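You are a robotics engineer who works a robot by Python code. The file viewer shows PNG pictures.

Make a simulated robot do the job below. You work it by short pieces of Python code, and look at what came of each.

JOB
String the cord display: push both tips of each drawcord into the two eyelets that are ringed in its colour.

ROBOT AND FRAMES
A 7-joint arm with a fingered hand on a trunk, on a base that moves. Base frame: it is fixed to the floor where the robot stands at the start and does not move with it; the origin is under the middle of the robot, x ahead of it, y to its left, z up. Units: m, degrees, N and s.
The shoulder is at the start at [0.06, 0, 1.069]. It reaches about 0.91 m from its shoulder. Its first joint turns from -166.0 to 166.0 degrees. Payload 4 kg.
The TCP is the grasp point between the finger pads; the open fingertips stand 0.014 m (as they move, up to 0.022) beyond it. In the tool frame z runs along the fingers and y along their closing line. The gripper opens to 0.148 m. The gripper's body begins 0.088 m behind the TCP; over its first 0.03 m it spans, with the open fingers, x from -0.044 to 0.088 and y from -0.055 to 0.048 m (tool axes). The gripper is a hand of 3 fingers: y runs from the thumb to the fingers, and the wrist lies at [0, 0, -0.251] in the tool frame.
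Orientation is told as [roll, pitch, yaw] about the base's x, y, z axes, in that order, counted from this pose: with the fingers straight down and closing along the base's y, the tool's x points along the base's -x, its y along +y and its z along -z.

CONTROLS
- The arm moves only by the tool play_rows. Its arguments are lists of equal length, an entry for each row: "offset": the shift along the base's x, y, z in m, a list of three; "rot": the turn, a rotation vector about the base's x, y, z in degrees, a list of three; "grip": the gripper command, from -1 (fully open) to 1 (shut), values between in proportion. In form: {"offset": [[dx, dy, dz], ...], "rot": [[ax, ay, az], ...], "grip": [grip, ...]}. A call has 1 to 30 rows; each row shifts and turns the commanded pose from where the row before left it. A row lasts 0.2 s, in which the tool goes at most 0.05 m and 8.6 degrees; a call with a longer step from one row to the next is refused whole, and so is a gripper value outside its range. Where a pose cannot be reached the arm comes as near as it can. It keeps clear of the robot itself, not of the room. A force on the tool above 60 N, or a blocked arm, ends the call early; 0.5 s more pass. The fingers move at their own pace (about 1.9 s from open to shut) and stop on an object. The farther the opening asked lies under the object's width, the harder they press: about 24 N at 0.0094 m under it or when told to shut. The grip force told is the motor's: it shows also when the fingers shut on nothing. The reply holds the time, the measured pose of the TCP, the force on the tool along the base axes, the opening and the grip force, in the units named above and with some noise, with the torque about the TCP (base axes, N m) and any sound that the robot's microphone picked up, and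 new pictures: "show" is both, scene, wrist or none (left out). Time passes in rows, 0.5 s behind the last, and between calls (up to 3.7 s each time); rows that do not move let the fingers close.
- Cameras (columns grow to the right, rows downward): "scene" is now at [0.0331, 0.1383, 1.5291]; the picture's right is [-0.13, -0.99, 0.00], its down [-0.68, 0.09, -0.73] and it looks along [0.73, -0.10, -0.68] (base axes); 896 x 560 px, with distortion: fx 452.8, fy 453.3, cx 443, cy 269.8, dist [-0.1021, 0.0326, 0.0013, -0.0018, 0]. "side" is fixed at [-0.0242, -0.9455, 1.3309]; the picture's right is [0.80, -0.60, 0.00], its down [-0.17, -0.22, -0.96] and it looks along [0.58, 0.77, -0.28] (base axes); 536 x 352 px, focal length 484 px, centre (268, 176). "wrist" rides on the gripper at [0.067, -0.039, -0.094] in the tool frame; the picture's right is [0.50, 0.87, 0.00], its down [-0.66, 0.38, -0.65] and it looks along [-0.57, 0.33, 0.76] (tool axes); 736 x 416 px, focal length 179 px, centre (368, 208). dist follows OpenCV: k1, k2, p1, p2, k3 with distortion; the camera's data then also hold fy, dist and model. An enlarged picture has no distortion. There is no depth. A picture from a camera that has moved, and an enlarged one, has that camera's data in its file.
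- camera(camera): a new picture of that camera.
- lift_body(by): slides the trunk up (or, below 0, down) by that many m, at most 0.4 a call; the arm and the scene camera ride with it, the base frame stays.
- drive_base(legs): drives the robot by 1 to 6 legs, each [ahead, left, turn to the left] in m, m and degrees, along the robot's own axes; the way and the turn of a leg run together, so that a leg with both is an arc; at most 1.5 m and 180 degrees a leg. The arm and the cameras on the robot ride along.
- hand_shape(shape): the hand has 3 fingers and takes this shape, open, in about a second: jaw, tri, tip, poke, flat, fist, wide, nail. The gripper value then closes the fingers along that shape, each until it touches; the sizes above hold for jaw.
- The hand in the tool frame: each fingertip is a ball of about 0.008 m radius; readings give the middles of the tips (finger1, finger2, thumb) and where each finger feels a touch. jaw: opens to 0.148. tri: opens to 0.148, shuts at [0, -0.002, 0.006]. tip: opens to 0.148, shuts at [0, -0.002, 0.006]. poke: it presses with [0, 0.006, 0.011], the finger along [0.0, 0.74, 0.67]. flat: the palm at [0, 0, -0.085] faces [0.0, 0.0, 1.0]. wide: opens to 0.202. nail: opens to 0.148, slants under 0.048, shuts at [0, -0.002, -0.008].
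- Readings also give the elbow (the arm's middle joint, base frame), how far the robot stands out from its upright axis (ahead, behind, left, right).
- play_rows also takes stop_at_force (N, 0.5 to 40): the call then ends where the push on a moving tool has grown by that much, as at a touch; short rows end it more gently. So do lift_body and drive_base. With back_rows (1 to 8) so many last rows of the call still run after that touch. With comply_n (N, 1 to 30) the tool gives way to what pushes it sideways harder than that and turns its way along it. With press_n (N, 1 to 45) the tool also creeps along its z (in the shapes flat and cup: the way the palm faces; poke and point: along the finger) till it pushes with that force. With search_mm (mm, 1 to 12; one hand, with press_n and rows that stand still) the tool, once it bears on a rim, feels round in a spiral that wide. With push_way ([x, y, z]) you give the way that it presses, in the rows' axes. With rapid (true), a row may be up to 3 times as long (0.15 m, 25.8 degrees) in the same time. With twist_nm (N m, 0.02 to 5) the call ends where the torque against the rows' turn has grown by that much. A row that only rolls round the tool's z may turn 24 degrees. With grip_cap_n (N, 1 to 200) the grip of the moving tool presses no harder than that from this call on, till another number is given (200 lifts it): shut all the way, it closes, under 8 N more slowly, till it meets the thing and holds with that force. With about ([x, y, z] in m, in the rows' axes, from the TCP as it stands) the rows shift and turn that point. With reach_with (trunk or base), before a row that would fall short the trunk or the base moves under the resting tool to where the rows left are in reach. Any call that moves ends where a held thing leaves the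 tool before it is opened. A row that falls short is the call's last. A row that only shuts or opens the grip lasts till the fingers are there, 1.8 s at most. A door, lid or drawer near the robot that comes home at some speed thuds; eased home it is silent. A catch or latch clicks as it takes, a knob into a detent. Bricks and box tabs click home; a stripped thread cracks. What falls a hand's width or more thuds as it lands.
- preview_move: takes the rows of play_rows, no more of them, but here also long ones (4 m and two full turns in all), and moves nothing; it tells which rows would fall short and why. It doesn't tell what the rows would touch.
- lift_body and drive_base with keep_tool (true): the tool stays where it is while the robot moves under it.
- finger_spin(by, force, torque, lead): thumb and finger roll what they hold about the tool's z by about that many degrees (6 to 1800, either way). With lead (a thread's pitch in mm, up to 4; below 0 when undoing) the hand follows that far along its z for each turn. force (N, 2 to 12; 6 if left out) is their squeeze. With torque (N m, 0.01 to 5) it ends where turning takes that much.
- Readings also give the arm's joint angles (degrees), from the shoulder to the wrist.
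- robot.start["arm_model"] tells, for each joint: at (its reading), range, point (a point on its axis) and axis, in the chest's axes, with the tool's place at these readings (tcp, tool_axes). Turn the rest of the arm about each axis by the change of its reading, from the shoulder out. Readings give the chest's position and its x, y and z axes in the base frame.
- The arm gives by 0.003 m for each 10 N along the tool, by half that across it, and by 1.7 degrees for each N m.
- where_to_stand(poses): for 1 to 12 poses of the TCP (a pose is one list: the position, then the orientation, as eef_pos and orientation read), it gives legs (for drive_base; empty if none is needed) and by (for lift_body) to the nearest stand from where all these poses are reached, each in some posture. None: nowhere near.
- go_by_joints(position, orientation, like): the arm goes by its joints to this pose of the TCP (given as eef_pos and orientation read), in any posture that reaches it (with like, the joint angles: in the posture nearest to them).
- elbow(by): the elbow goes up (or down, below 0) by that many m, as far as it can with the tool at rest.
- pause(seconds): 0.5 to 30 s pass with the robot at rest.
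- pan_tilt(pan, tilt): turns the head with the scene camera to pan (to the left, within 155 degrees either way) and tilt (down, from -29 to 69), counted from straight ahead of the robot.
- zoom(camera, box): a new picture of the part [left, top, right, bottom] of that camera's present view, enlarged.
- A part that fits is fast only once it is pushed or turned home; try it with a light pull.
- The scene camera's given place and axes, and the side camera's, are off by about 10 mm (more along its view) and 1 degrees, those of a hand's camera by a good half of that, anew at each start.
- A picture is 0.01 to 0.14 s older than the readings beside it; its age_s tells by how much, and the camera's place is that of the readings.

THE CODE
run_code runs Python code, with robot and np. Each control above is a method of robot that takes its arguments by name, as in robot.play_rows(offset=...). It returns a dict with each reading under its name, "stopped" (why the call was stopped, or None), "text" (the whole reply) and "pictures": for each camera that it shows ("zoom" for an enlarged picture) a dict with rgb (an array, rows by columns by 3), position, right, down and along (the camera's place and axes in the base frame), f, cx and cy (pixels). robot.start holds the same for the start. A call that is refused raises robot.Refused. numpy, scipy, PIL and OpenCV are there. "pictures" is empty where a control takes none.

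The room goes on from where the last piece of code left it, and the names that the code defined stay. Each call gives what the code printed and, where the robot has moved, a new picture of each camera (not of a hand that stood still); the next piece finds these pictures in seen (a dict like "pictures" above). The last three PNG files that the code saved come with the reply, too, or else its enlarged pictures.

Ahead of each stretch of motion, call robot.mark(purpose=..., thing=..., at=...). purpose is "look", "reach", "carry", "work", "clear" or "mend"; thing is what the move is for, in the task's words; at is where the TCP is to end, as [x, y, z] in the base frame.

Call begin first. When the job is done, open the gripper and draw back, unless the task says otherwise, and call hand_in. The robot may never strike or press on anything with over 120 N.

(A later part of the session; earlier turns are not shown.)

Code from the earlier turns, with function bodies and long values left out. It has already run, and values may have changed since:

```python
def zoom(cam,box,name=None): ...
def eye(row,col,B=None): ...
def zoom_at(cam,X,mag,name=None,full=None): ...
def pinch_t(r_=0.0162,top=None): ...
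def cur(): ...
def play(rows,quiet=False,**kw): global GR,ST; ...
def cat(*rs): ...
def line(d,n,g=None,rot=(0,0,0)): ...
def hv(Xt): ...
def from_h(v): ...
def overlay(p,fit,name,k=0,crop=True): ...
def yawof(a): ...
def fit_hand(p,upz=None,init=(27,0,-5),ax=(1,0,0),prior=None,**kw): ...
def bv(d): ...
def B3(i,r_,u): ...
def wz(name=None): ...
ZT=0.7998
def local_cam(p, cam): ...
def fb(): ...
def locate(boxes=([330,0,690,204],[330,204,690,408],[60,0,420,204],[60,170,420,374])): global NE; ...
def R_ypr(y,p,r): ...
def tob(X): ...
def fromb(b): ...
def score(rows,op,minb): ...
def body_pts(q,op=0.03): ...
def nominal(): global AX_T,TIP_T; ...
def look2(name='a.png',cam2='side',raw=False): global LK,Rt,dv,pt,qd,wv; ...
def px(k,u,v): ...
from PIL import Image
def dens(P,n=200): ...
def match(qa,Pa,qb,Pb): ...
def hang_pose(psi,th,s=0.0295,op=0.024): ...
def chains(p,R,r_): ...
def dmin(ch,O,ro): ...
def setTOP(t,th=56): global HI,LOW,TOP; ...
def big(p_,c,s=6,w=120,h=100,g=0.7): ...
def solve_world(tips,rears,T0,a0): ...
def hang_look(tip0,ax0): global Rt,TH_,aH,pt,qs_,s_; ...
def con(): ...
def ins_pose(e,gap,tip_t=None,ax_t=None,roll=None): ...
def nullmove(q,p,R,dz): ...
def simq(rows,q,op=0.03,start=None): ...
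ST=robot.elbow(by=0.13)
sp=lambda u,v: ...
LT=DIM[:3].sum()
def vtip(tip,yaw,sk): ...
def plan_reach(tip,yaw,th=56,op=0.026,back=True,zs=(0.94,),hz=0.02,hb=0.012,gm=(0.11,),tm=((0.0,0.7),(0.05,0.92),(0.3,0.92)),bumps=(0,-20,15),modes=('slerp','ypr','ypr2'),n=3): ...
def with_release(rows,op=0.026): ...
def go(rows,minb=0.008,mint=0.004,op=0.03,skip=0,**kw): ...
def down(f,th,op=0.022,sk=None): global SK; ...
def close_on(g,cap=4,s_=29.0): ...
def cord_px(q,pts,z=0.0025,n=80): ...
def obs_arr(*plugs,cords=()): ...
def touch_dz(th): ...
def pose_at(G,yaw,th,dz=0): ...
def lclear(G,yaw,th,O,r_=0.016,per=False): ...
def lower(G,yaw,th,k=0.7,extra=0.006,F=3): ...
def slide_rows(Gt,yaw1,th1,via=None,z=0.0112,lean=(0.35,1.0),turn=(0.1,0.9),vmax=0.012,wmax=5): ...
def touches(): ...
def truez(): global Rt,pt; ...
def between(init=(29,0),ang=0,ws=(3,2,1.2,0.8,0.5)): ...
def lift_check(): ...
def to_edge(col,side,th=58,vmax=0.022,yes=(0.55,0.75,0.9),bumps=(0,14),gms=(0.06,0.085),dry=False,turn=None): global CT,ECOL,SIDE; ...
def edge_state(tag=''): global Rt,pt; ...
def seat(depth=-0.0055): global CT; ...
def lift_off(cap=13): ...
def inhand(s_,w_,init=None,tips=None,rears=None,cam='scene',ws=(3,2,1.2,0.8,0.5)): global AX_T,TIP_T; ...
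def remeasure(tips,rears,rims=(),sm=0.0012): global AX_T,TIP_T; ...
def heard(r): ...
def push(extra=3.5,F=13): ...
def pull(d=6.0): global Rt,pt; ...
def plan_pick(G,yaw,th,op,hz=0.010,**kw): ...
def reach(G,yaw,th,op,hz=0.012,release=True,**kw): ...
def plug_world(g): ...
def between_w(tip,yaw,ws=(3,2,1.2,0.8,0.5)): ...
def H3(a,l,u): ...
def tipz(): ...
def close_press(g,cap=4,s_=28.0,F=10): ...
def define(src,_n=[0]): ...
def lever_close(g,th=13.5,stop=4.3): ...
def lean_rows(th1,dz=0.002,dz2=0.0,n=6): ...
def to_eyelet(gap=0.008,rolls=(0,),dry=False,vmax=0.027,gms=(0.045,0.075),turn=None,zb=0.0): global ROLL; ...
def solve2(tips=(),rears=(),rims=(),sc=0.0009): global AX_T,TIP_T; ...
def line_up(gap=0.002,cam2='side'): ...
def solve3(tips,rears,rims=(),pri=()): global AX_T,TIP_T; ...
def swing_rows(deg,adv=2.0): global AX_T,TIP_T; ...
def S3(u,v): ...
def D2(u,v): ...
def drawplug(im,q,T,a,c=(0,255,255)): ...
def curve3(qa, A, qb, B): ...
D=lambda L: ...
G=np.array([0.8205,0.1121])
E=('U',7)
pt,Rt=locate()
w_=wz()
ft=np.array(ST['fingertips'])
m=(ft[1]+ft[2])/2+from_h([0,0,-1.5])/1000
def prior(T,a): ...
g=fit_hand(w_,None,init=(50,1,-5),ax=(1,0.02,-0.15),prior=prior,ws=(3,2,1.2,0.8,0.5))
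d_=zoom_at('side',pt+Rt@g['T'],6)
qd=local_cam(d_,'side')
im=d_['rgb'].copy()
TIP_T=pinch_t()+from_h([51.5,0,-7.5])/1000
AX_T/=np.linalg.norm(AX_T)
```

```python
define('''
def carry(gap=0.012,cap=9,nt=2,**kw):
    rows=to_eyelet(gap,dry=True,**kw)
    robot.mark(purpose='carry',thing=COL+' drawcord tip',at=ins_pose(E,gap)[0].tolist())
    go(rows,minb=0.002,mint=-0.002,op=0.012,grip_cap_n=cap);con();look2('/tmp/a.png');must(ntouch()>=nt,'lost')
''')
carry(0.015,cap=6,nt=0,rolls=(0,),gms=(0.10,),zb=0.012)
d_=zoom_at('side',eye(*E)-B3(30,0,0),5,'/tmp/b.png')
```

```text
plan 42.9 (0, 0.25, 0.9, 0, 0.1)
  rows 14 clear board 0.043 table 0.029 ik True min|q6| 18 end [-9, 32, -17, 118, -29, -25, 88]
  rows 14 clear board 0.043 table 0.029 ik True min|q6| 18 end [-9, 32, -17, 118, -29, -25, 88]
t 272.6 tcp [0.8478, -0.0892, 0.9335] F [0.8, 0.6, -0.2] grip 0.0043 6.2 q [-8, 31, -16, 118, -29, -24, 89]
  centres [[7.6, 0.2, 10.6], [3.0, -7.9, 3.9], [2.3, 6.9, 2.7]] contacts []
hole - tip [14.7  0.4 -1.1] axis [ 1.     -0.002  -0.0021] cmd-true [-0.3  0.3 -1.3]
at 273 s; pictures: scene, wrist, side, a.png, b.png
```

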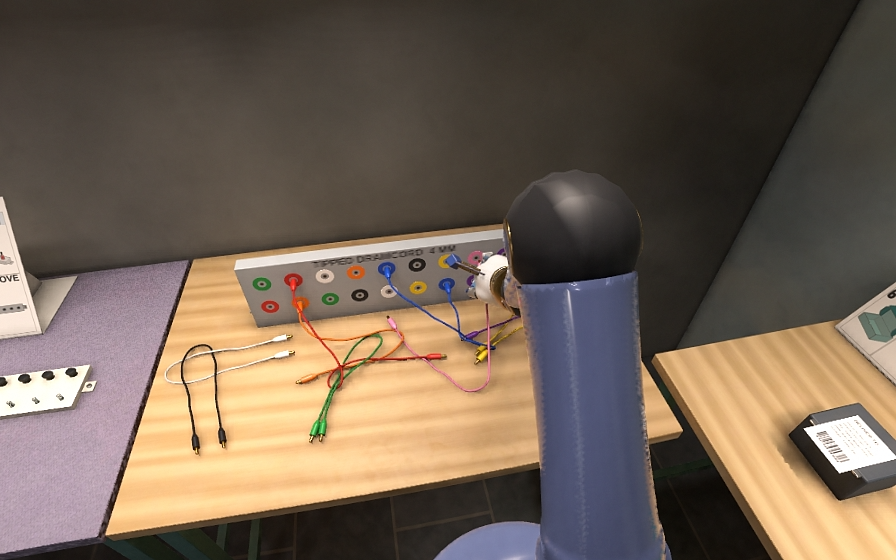

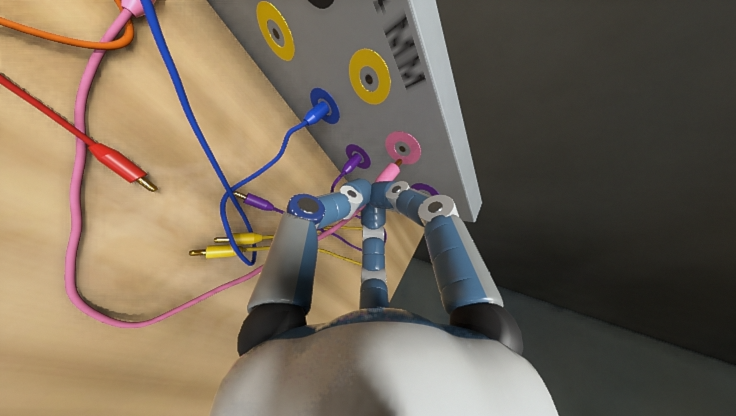

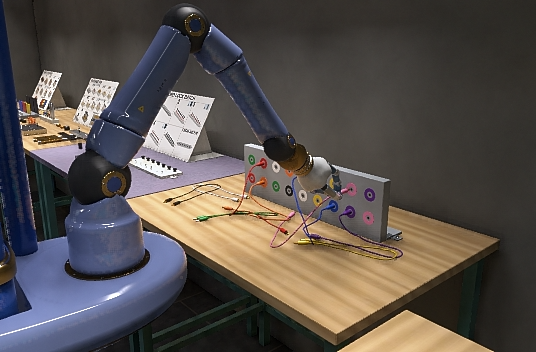

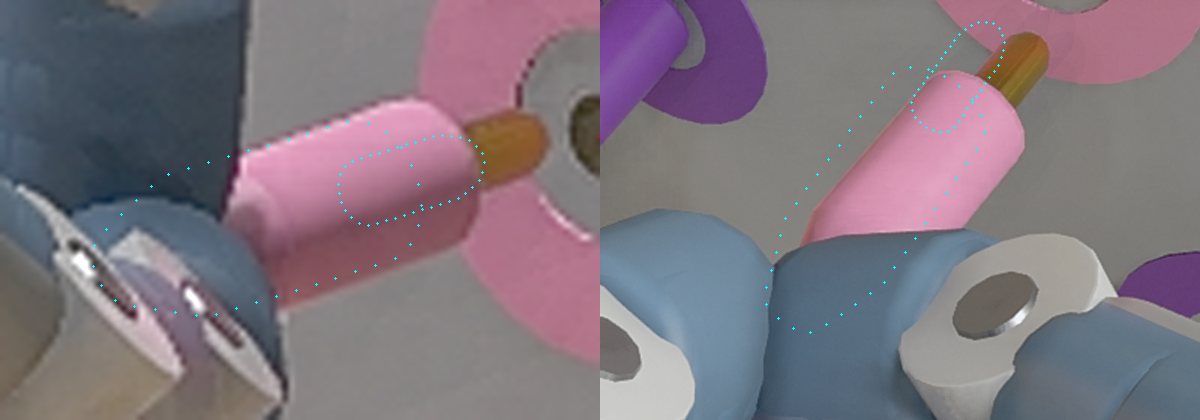

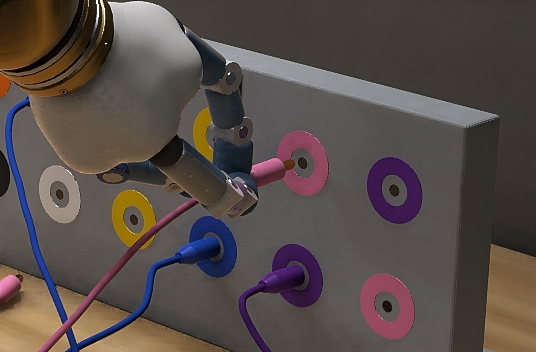

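```python
define('''
def refit(tips=None,ws=(2,1.2,0.8,0.5),name='/tmp/a.png',sm=0.003):
    global TIP_T,AX_T
    ft=np.array(ST['fingertips']);m=pt+Rt@((ft[LOW[0]]+ft[LOW[1]])/2);Q=[l[0] for l in LK]
    if tips:
        T,e=tri([ray(LK[k][0],*(np.array([u-600*k,v])/LK[k][1][2]+LK[k][1][:2])) for k,u,v in tips]);a=T-m;a/=np.linalg.norm(a);print('  click',bv(eye(*E)-T),'e %.1f'%(e[0]*1000),bv(a)/1000)
    else:T,a=pt+Rt@TIP_T,Rt@AX_T
    def prior(T,a):return list(np.cross(m-T,a)/sm)
    f=fit_plug(Q,T,a,prior=prior,ws=ws);TIP_T,AX_T=Rt.T@(f['T']-pt),Rt.T@f['a']
    print('  hole-tip',bv(eye(*E)-f['T']),'axis',bv(f['a'])/1000,'in hand',hv(TIP_T),hv(TIP_T-LT*AX_T),f['n'],f['inl'])
    Image.fromarray(np.hstack([cv2.resize(overlay(q,f,None,k),(500,400)) for k,q in enumerate(Q)])).save(name)
''')
refit([(0,543,135),(1,1035,42)])
```

```text
click [11.6 -3.5 -3.2] e 0.3 [0.998  0.0629 0.0087]
  hole-tip [12.3 -3.4 -3.4] axis [0.9961 0.0779 0.0421] in hand [54.3 -3.8 -5.7] [15.4 -0.6 -0.1] 162 105
at 273 s; pictures: a.png
```

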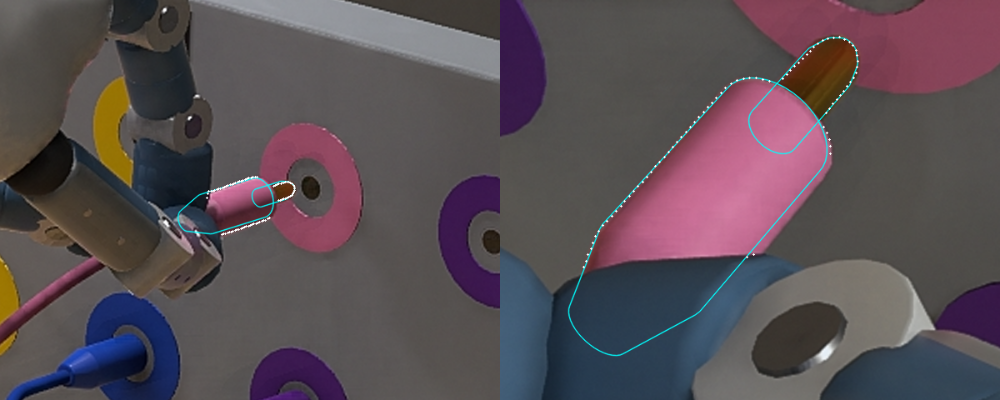

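```python
line_up(0.0015);refit(name='/tmp/b.png')
```

```text
t 273.8 tcp [0.8591, -0.0921, 0.9333] F [-0.2, -0.1, 0.4] grip 0.0043 5.8 q [-1, 32, -9, 114, -42, -21, 94]
  centres [[7.6, 0.2, 10.6], [3.0, -7.9, 3.9], [2.3, 6.9, 2.7]] contacts []
hole - tip [ 1.6 -1.8 -0.6] axis [ 1.     -0.0006  0.0062] cmd-true [-0.1 -1.5 -1.6]
  hole-tip [ 1.4 -1.9 -0.6] axis [1.     0.0041 0.005 ] in hand [54.5 -3.9 -5.8] [15.6 -0.6 -0.1] 124 83
at 274 s; pictures: scene, wrist, side, a.png, b.png
```

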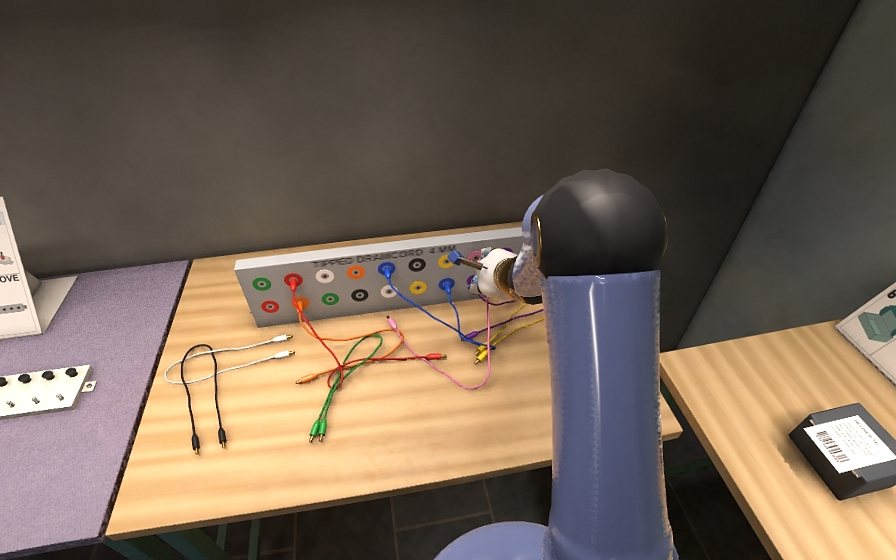

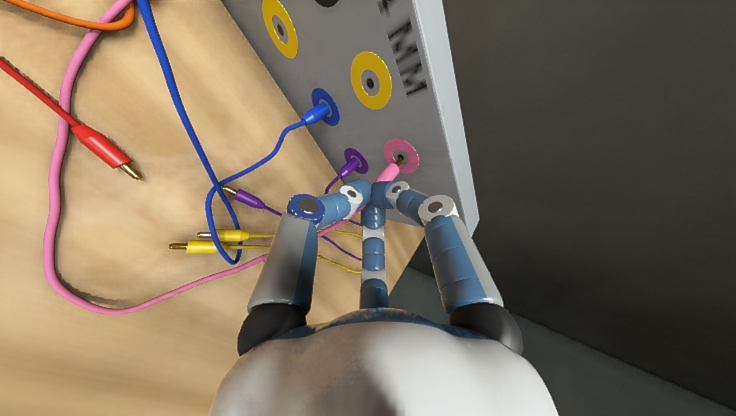

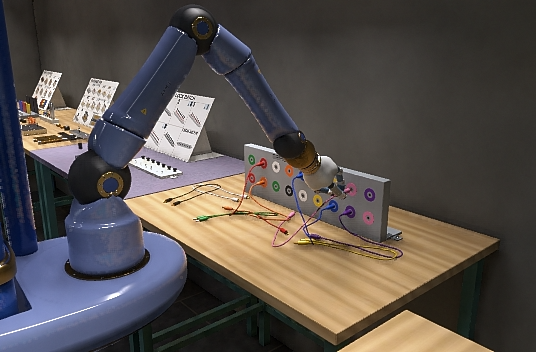

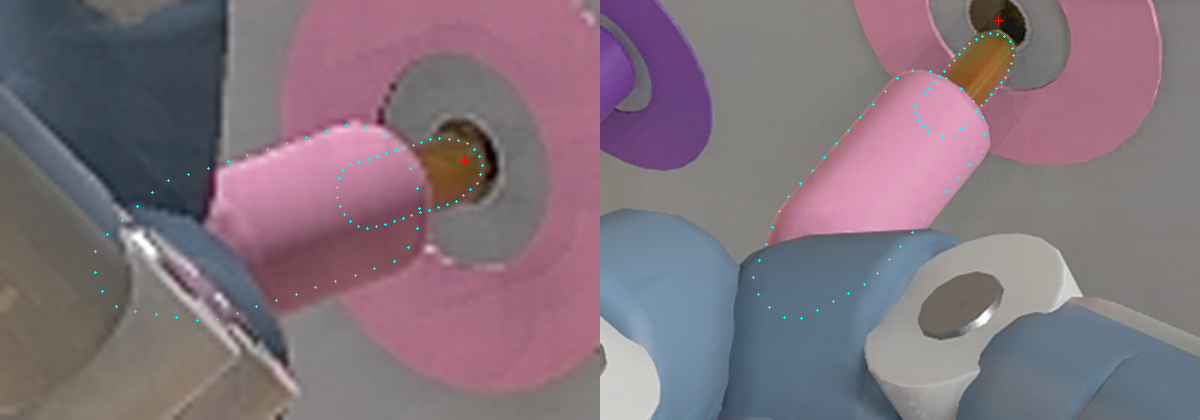

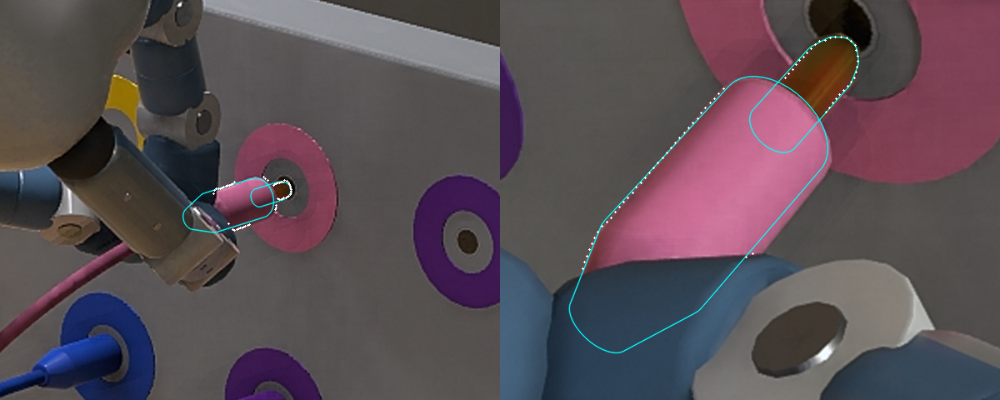

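```python
r=play(cat(line(B3(0,-2.3,-0.5),1),line(B3(1,0,0),1),line(B3(8.5,0,0),3)),stop_at_force=5,grip_cap_n=10);con();print(fb(),heard(r));look2('/tmp/a.png')
```

```text
t 275.4 tcp [0.862, -0.0884, 0.9299] F [-3.1, 0.7, 0.2] grip 0.0038 10.2 q [-2, 33, -10, 113, -42, -21, 95] stopped in row 5: the force on the tool changed by as much as was asked; the commanded pose now lies on the ro
cmd [ 0.8627 -0.0869  0.9304]
  centres [[6.5, -0.6, 10.1], [2.5, -7.4, 3.4], [2.3, 6.9, 2.7]] contacts []
[-3.1 -0.9  0.2] []
hole - tip [-1.6  1.2  1.4] axis [1.     0.005  0.0039] cmd-true [ 0.6 -0.6  0.1]
at 275 s; pictures: scene, wrist, side, a.png
```

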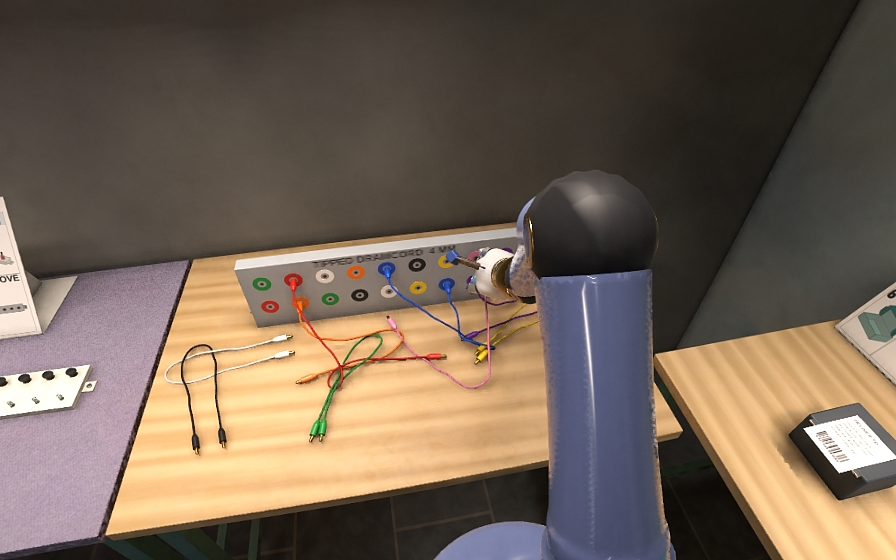

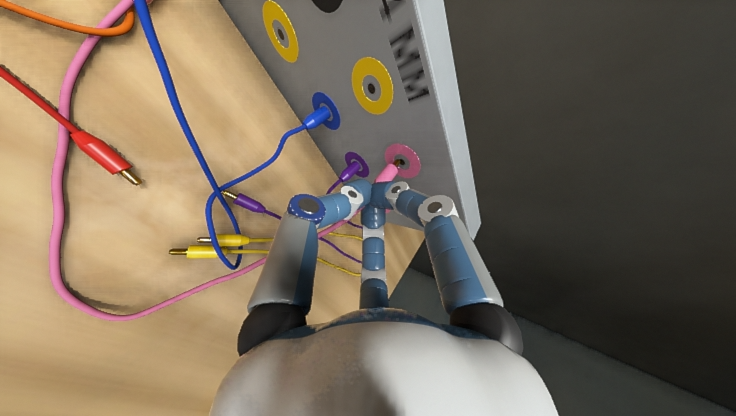

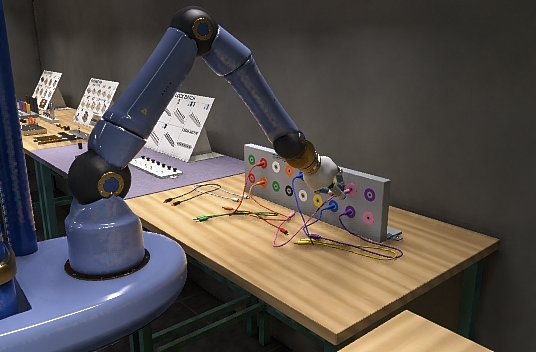

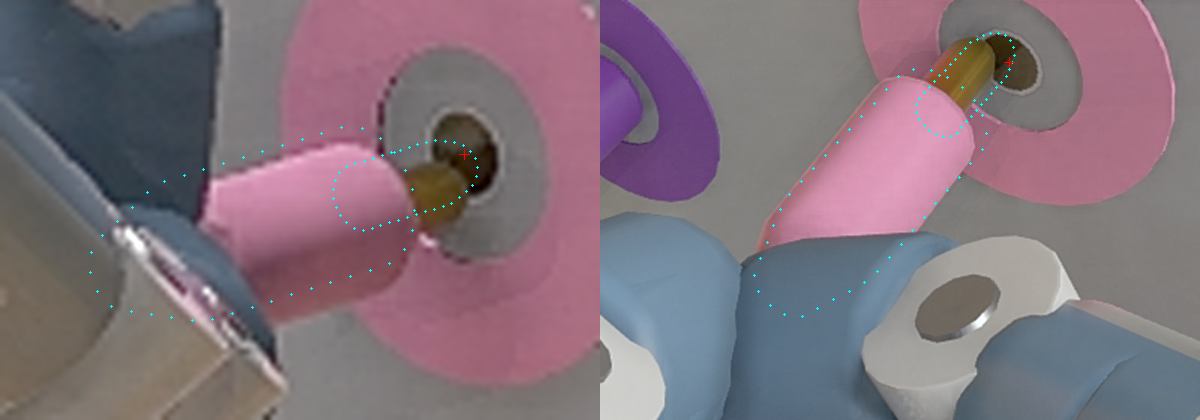

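```python
refit([(0,466,182),(1,980,45)],name='/tmp/b.png')
d=bv(eye(*E)-pt-Rt@TIP_T)
robot.mark(purpose='mend',thing='pink drawcord tip, back to the hole',at=(cur()[0]+B3(-3,d[1],d[2])).tolist())
r=play(cat(line(B3(-3,0,0),1),line(B3(0,d[1]*0.8,d[2]*0.8),1)));look2('/tmp/a.png');refit(name='/tmp/b.png')
```

```text
click [-1.5  1.4  3.3] e 0.6 [ 0.9984 -0.0138 -0.0553]
  hole-tip [-0.4  1.5  3.3] axis [ 0.9992 -0.0088 -0.0393] in hand [53.  -3.4 -7.5] [14.4 -0.7 -0.2] 119 76
t 276.0 tcp [0.8606, -0.088, 0.9326] F [-0.6, 0.2, -0.4] grip 0.0038 10.0 q [-2, 32, -10, 114, -42, -21, 94]
hole - tip [0.6 2.  1.2] axis [ 0.9992 -0.0099 -0.0381] cmd-true [-1.4  1.1  0.7]
  hole-tip [-0.1  1.9  1.8] axis [ 0.9988 -0.0093 -0.0478] in hand [53.6 -3.6 -8.1] [15.1 -0.8 -0.4] 116 80
at 276 s; pictures: scene, wrist, side, a.png, b.png
```

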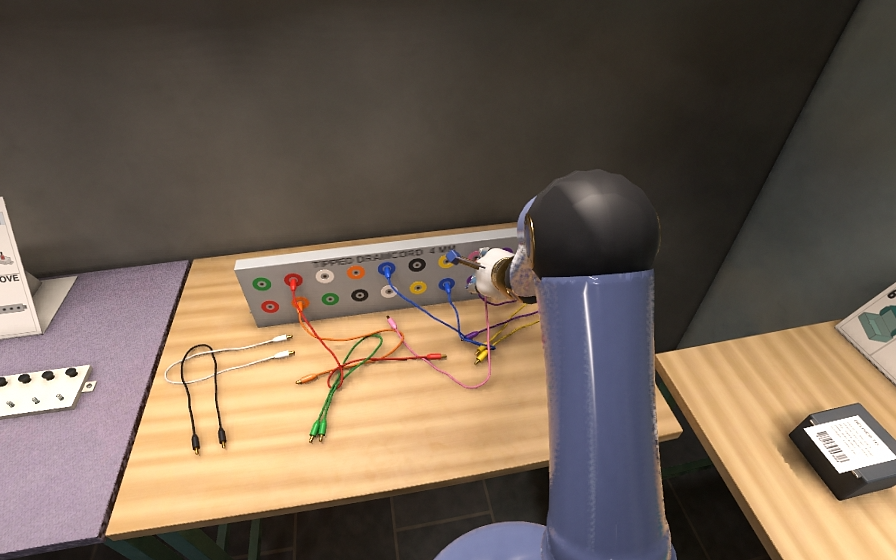

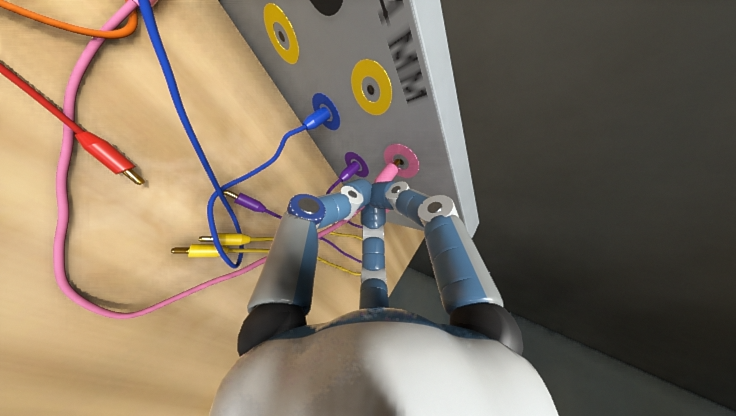

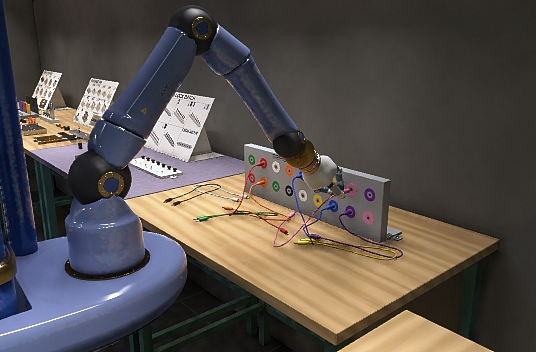

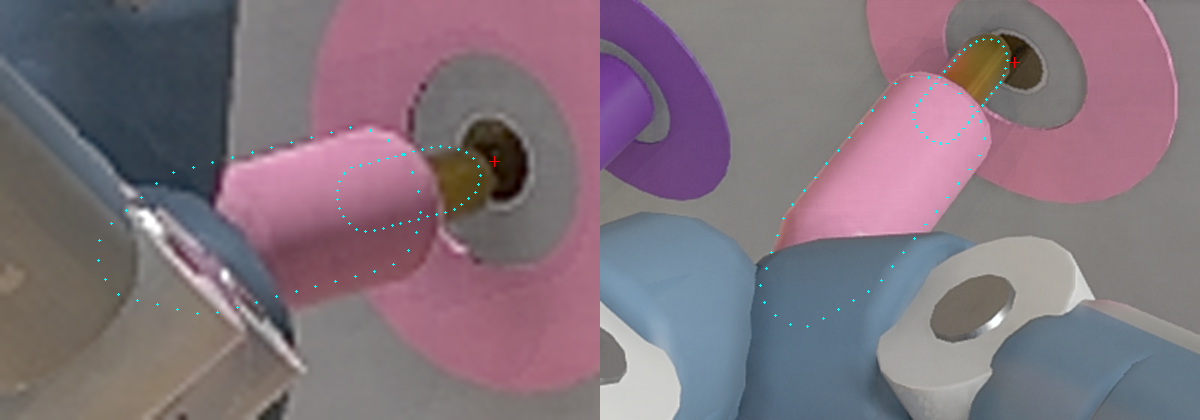

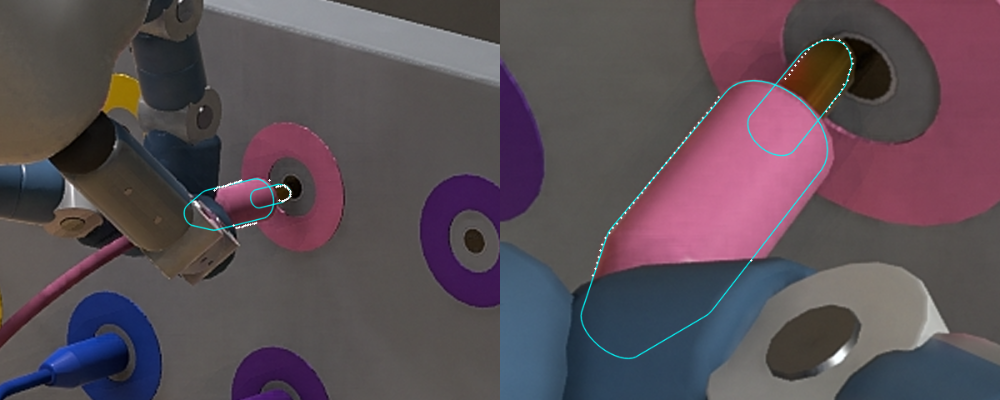

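```python
r=play(line(B3(-0.3,1.6,1.8),1));look2('/tmp/a.png');refit(name='/tmp/b.png')
```

```text
t 276.5 tcp [0.8604, -0.0895, 0.9341] F [0.0, -0.4, 0.2] grip 0.0038 10.3 q [-1, 32, -10, 113, -43, -21, 95]
hole - tip [ 0.3  0.  -0.2] axis [ 0.9988 -0.0095 -0.0473] cmd-true [-1.2  0.8  0.5]
  hole-tip [ 0.  -0.2 -0.2] axis [ 0.9989 -0.0001 -0.0471] in hand [53.9 -3.8 -8.2] [15.4 -0.7 -0.5] 116 83
at 277 s; pictures: scene, wrist, side, a.png, b.png
```

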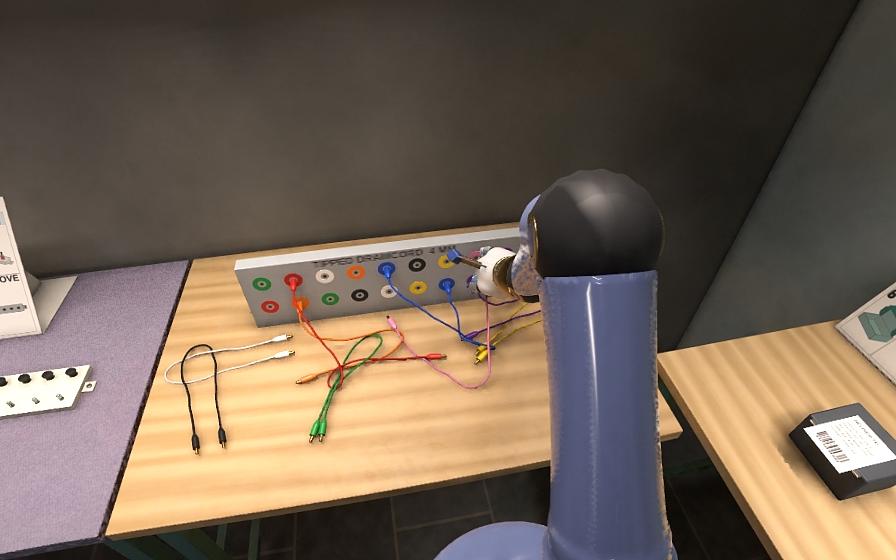

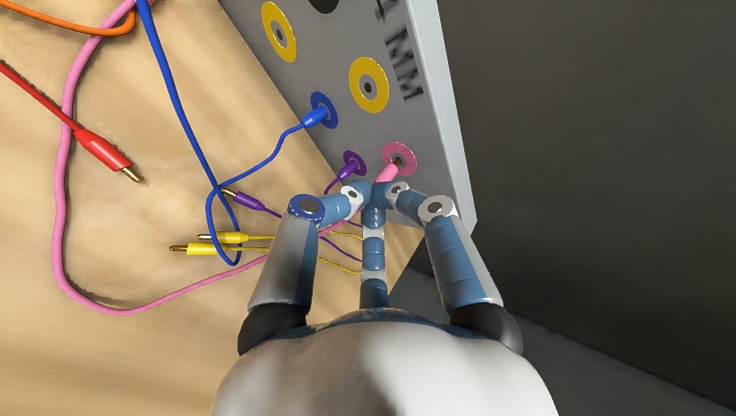

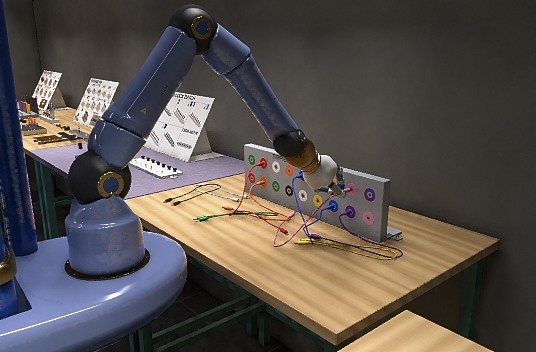

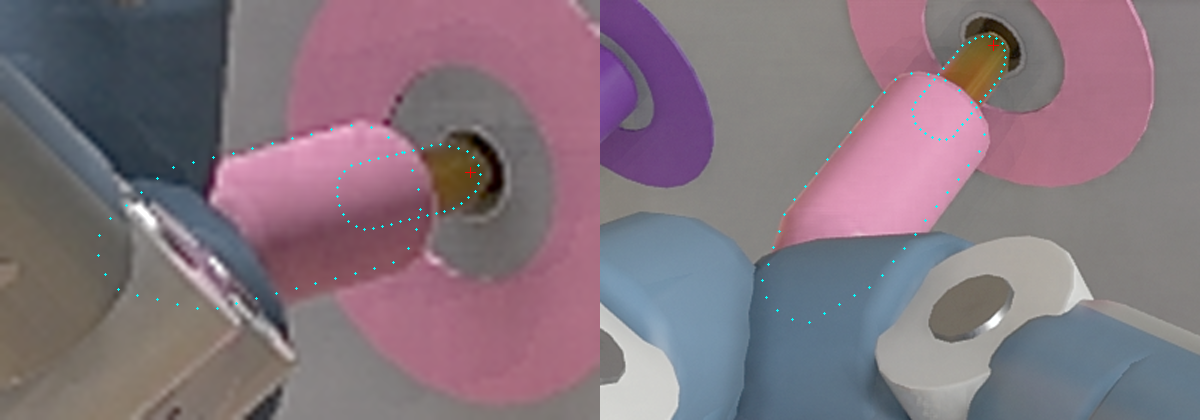

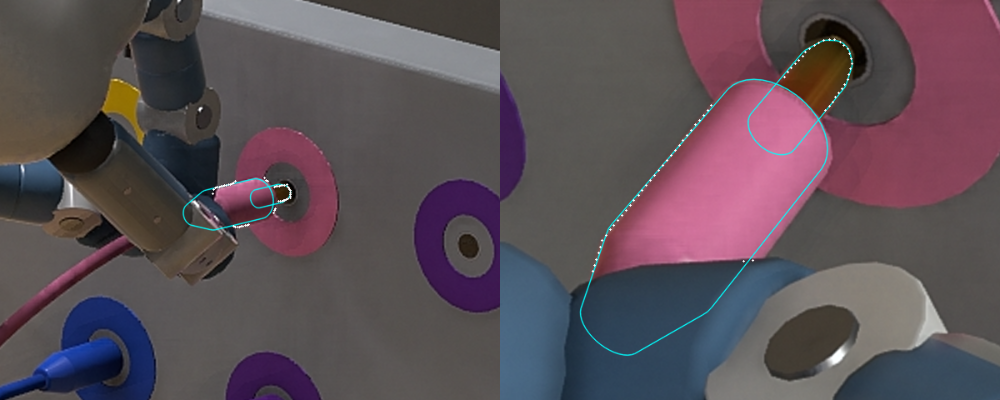

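```python
robot.mark(purpose='work',thing='pink drawcord tip into its eyelet',at=(cur()[0]+B3(15,0,-1.5)).tolist())
r=play(cat(line(B3(5,-0.3,0),2),line(B3(12,0,-1.8),4)),stop_at_force=8);con();print(fb(),heard(r));look2('/tmp/a.png')
```

```text
t 278.3 tcp [0.8706, -0.0902, 0.9332] F [-2.5, 0.4, -0.3] grip 0.0042 10.5 q [0, 33, -8, 111, -44, -19, 96] stopped in row 6: the force on the tool changed by as much as was asked; the commanded pose now lies on the ro
cmd [ 0.87   -0.0889  0.9344]
  centres [[6.5, -0.6, 10.1], [2.5, -7.4, 3.4], [2.3, 6.9, 2.7]] contacts []
[-2.5 -0.6 -0.3] []
hole - tip [-10.4  -1.2   0.6] axis [ 0.9986  0.002  -0.0523] cmd-true [-1.1 -0.5  0.6]
at 278 s; pictures: scene, wrist, side, a.png
```

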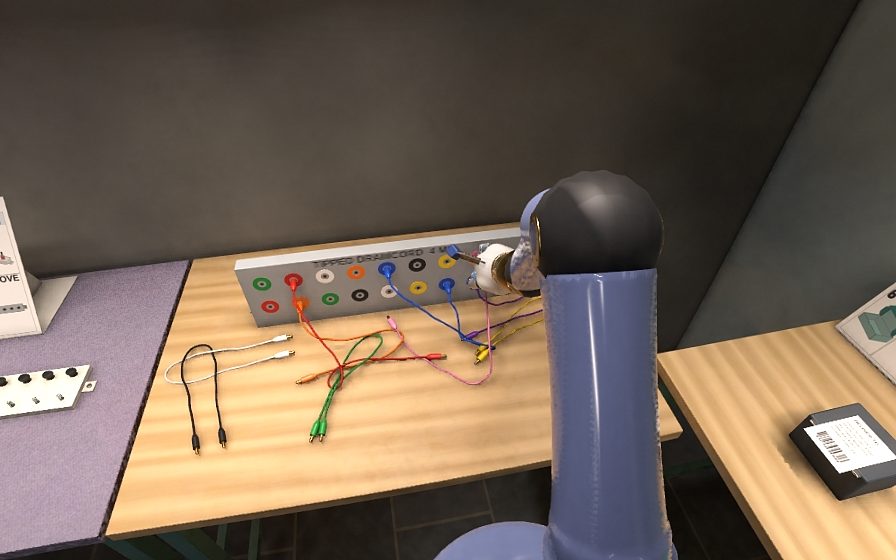

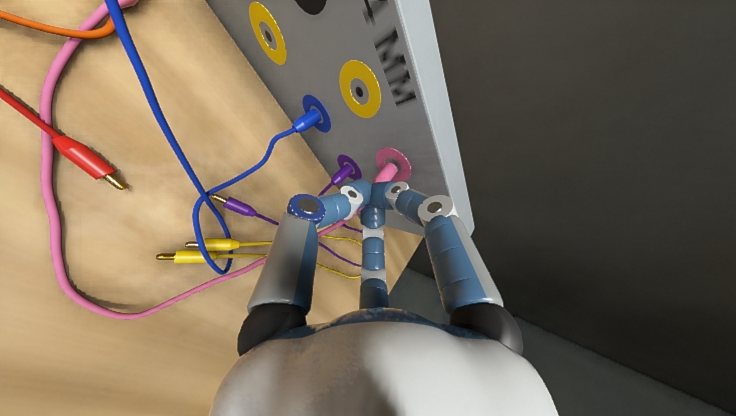

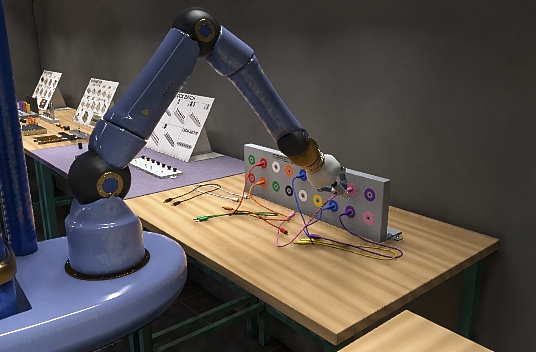

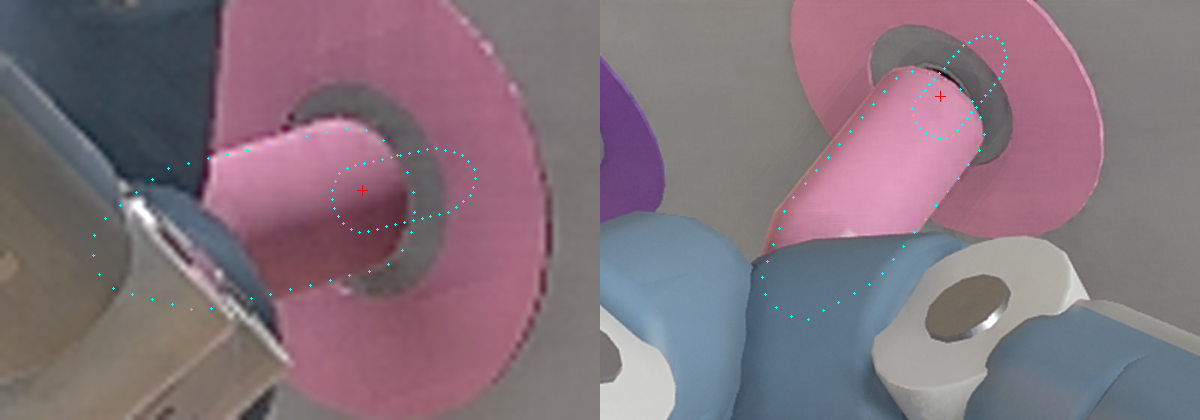

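```python
r=play(line(B3(7,0,-0.8),3),stop_at_force=12);con();print(fb(),heard(r));look2('/tmp/a.png')
```

```text
t 279.3 tcp [0.8745, -0.0901, 0.9322] F [-7.4, 0.1, 1.1] grip 0.0043 9.9 q [0, 34, -8, 110, -44, -18, 96] heard: snap
  centres [[6.5, -0.6, 10.1], [2.5, -7.4, 3.4], [2.3, 6.9, 2.7]] contacts []
[-7.4 -0.5  1.1] ['heard: snap']
hole - tip [-13.7  -0.9   2.4] axis [ 0.9986  0.0017 -0.0536] cmd-true [ 2.5 -0.2  1.6]
at 279 s; pictures: scene, wrist, side, a.png
```

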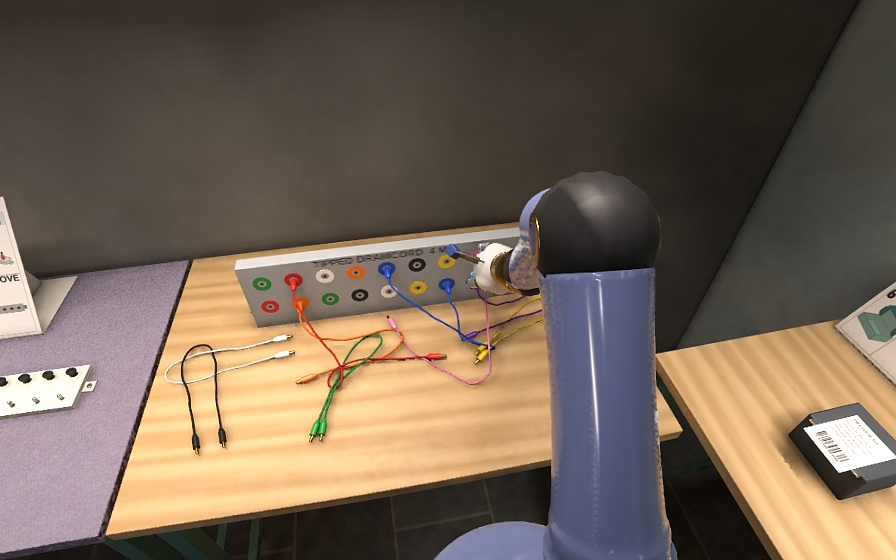

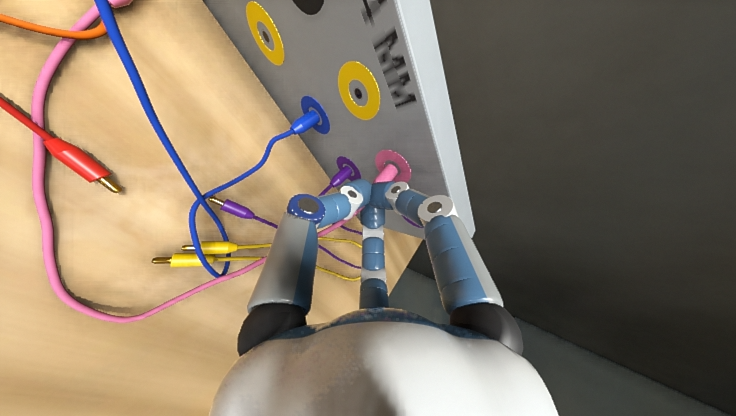

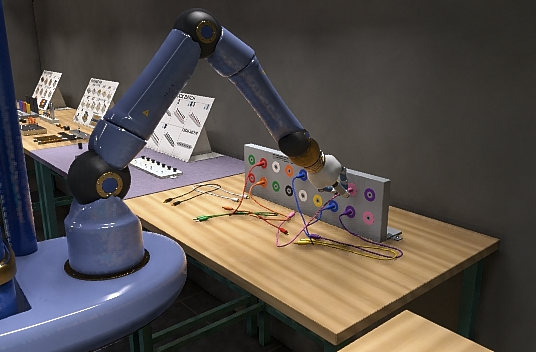

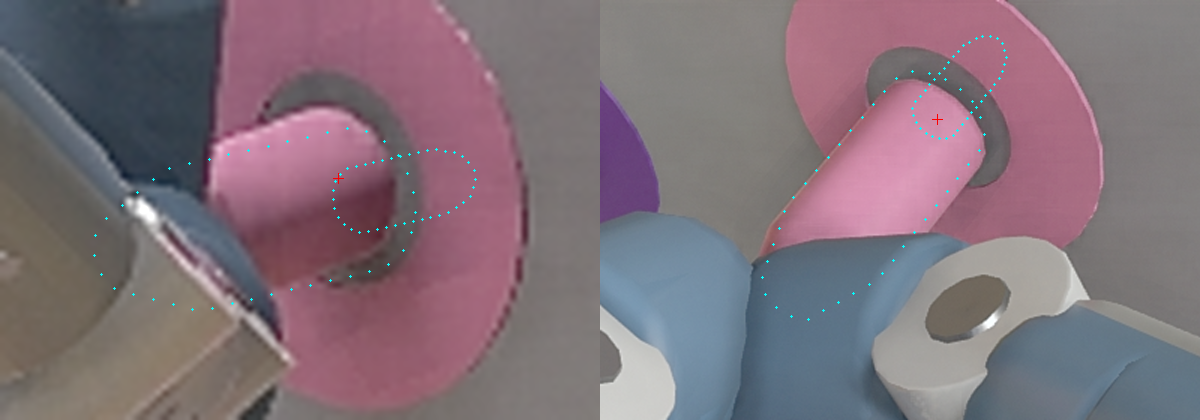

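```python
pull(6.0)
s_=zoom('scene',[410,300,559,393]);qs=local_cam(s_,'scene');Image.fromarray(big(s_,(470,290),3,400,280)).save('/tmp/a.png')
d_=zoom('side',[280,212,369,270]);qd=local_cam(d_,'side');Image.fromarray(d_['rgb']).resize((1072,704),Image.BICUBIC).save('/tmp/b.png')
```

```text
t 280.1 tcp [0.87, -0.0889, 0.9323] F [2.6, 0.6, 0.2] grip 0.0042 9.8 q [0, 33, -8, 111, -43, -19, 96]
  pull 2.6 N, hole-tip [-10.6  -0.1   2.1]
6 done
origin 270 150 3
at 280 s; pictures: scene, wrist, side, a.png, b.png
```

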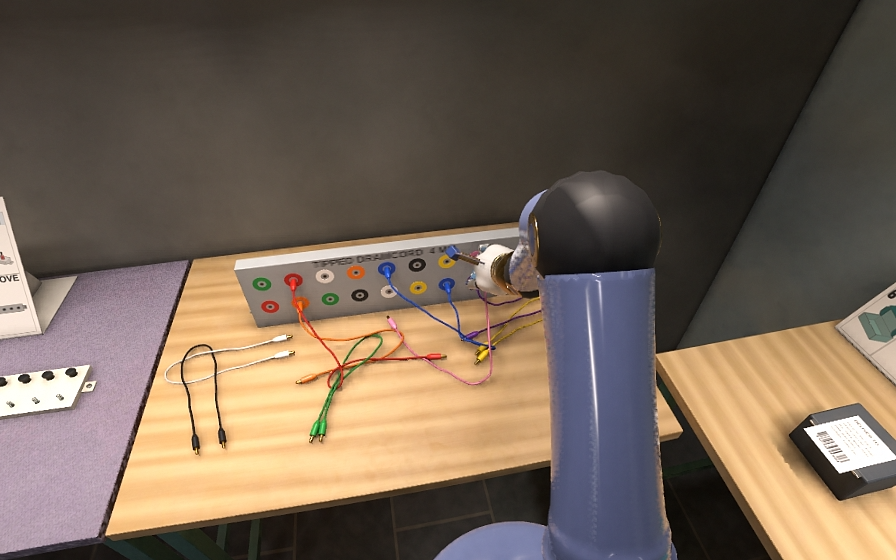

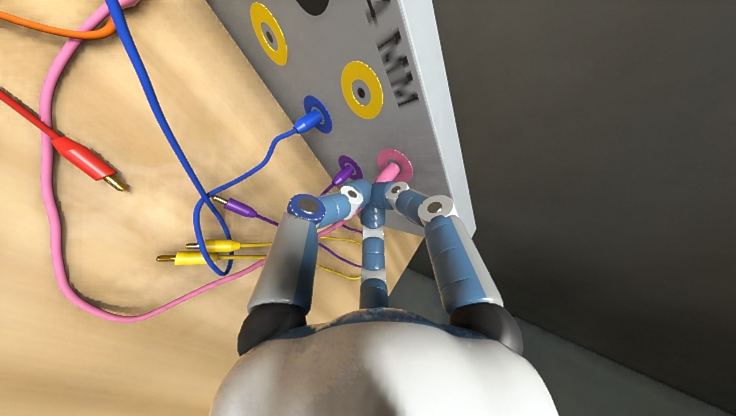

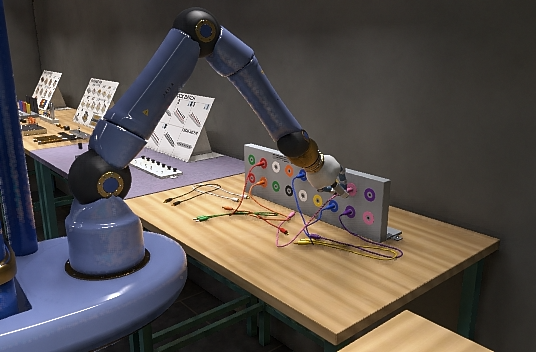

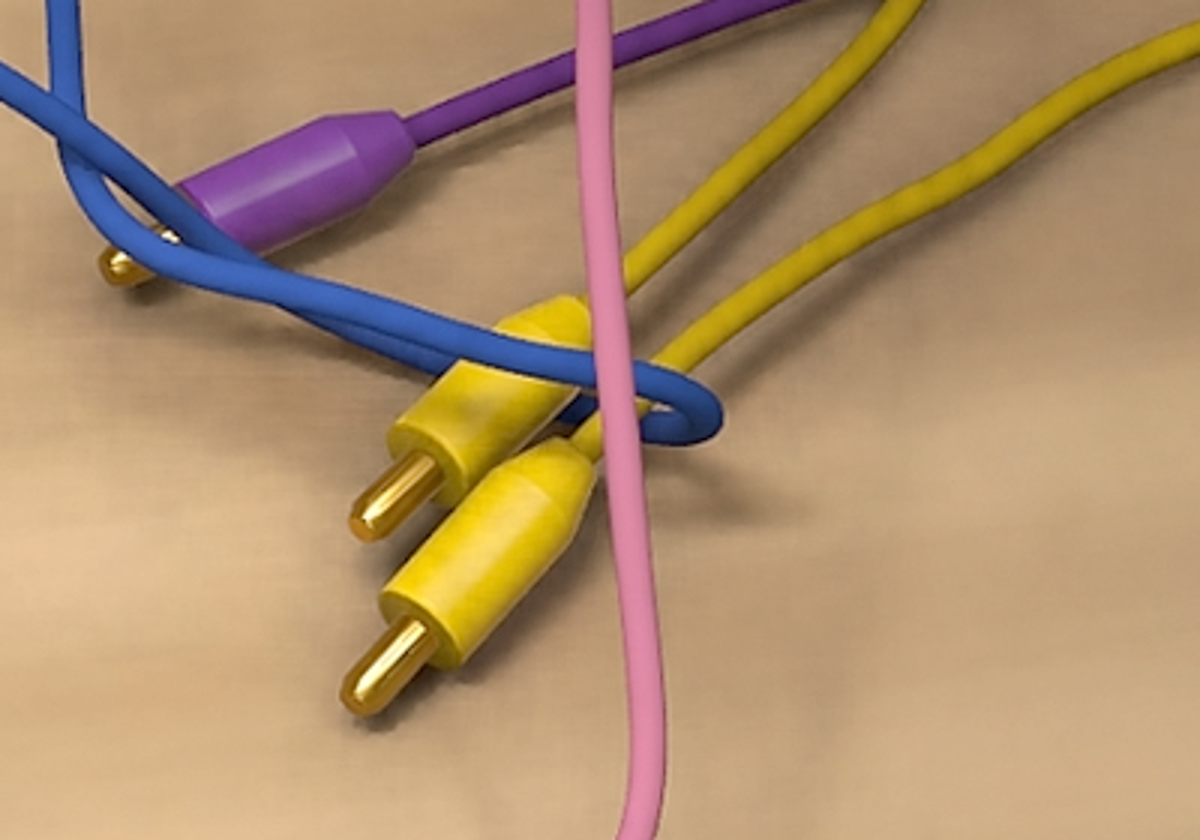

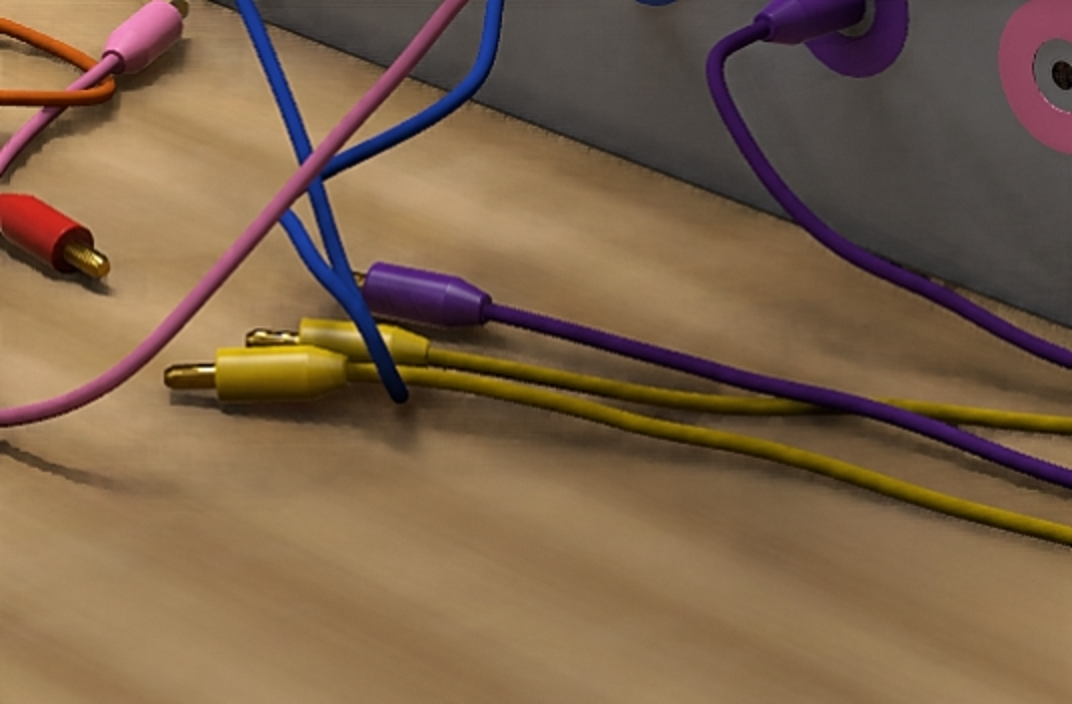

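```python
S=lambda L:[(270+u/3,150+v/3) for u,v in L];D=lambda L:[(u/2,v/2) for u,v in L]
print('purple');PU=curve3(qs,S([(410,132),(470,107),(530,82),(640,42)]),qd,D([(480,310),(540,325),(620,347),(700,370),(800,395)]))
print('ya');YA=curve3(qs,S([(630,275),(690,212),(760,148),(850,72)]),qd,D([(425,353),(480,364),(560,380),(640,395),(740,405)]))
print('yb');YB=curve3(qs,S([(582,445),(675,360),(760,292),(860,228),(960,175)]),qd,D([(345,371),(420,378),(500,392),(580,408),(660,428),(760,450),(860,480)]))
print('pink');curve3(qs,S([(593,20),(605,280),(625,470),(645,760)]),qd,D([(460,0),(400,65),(330,145),(270,220),(200,300),(140,360),(70,400),(0,415)]))
print(yawof(PU[0]-PU[2]),yawof(YA[0]-YA[2]))
Image.fromarray(np.zeros((8,8,3),'uint8')).save('/tmp/a.png')
```

```text
purple
   (406.66666666666663, 194.0) [ 0.8136 -0.0776  0.806 ] h 6.2 e 0.0
   (426.66666666666663, 185.66666666666666) [ 0.8166 -0.0853  0.8059] h 6.1 e 0.0
   (446.66666666666663, 177.33333333333334) [ 0.8197 -0.0931  0.8055] h 5.7 e 0.0
   (483.33333333333337, 164.0) [ 0.8245 -0.1073  0.8052] h 5.4 e 0.0
ya
   (480.0, 241.66666666666669) [ 0.7876 -0.0984  0.8085] h 8.7 e 0.0
   (500.0, 220.66666666666669) [ 0.7977 -0.1077  0.8061] h 6.3 e 0.0
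   (523.3333333333334, 199.33333333333334) [ 0.8078 -0.1183  0.8041] h 4.3 e 0.0
   (553.3333333333333, 174.0) [ 0.8185 -0.1316  0.8033] h 3.5 e 0.0
yb
   (464.0, 298.33333333333337) [ 0.7641 -0.088   0.8089] h 9.1 e 0.0
   (495.0, 270.0) [ 0.775  -0.101   0.8085] h 8.7 e 0.0
   (523.3333333333334, 247.33333333333331) [ 0.7842 -0.1129  0.8074] h 7.6 e 0.0
   (556.6666666666667, 226.0) [ 0.7928 -0.1267  0.8065] h 6.7 e 0.0
   (590.0, 208.33333333333334) [ 0.7997 -0.1402  0.8056] h 5.8 e 0.0
pink
   (467.66666666666663, 156.66666666666666) [ 0.771  -0.0861  0.8737] h 73.9 e 0.1
   (471.66666666666663, 243.33333333333331) [ 0.7498 -0.0844  0.8564] h 56.6 e 0.1
   (478.33333333333337, 306.66666666666663) [ 0.7337 -0.0842  0.844 ] h 44.2 e 0.1
   (485.0, 403.33333333333337) [ 0.709  -0.0826  0.8267] h 26.9 e 0.0
111.5409903135255 135.26841739527967
at 280 s; pictures: a.png
```

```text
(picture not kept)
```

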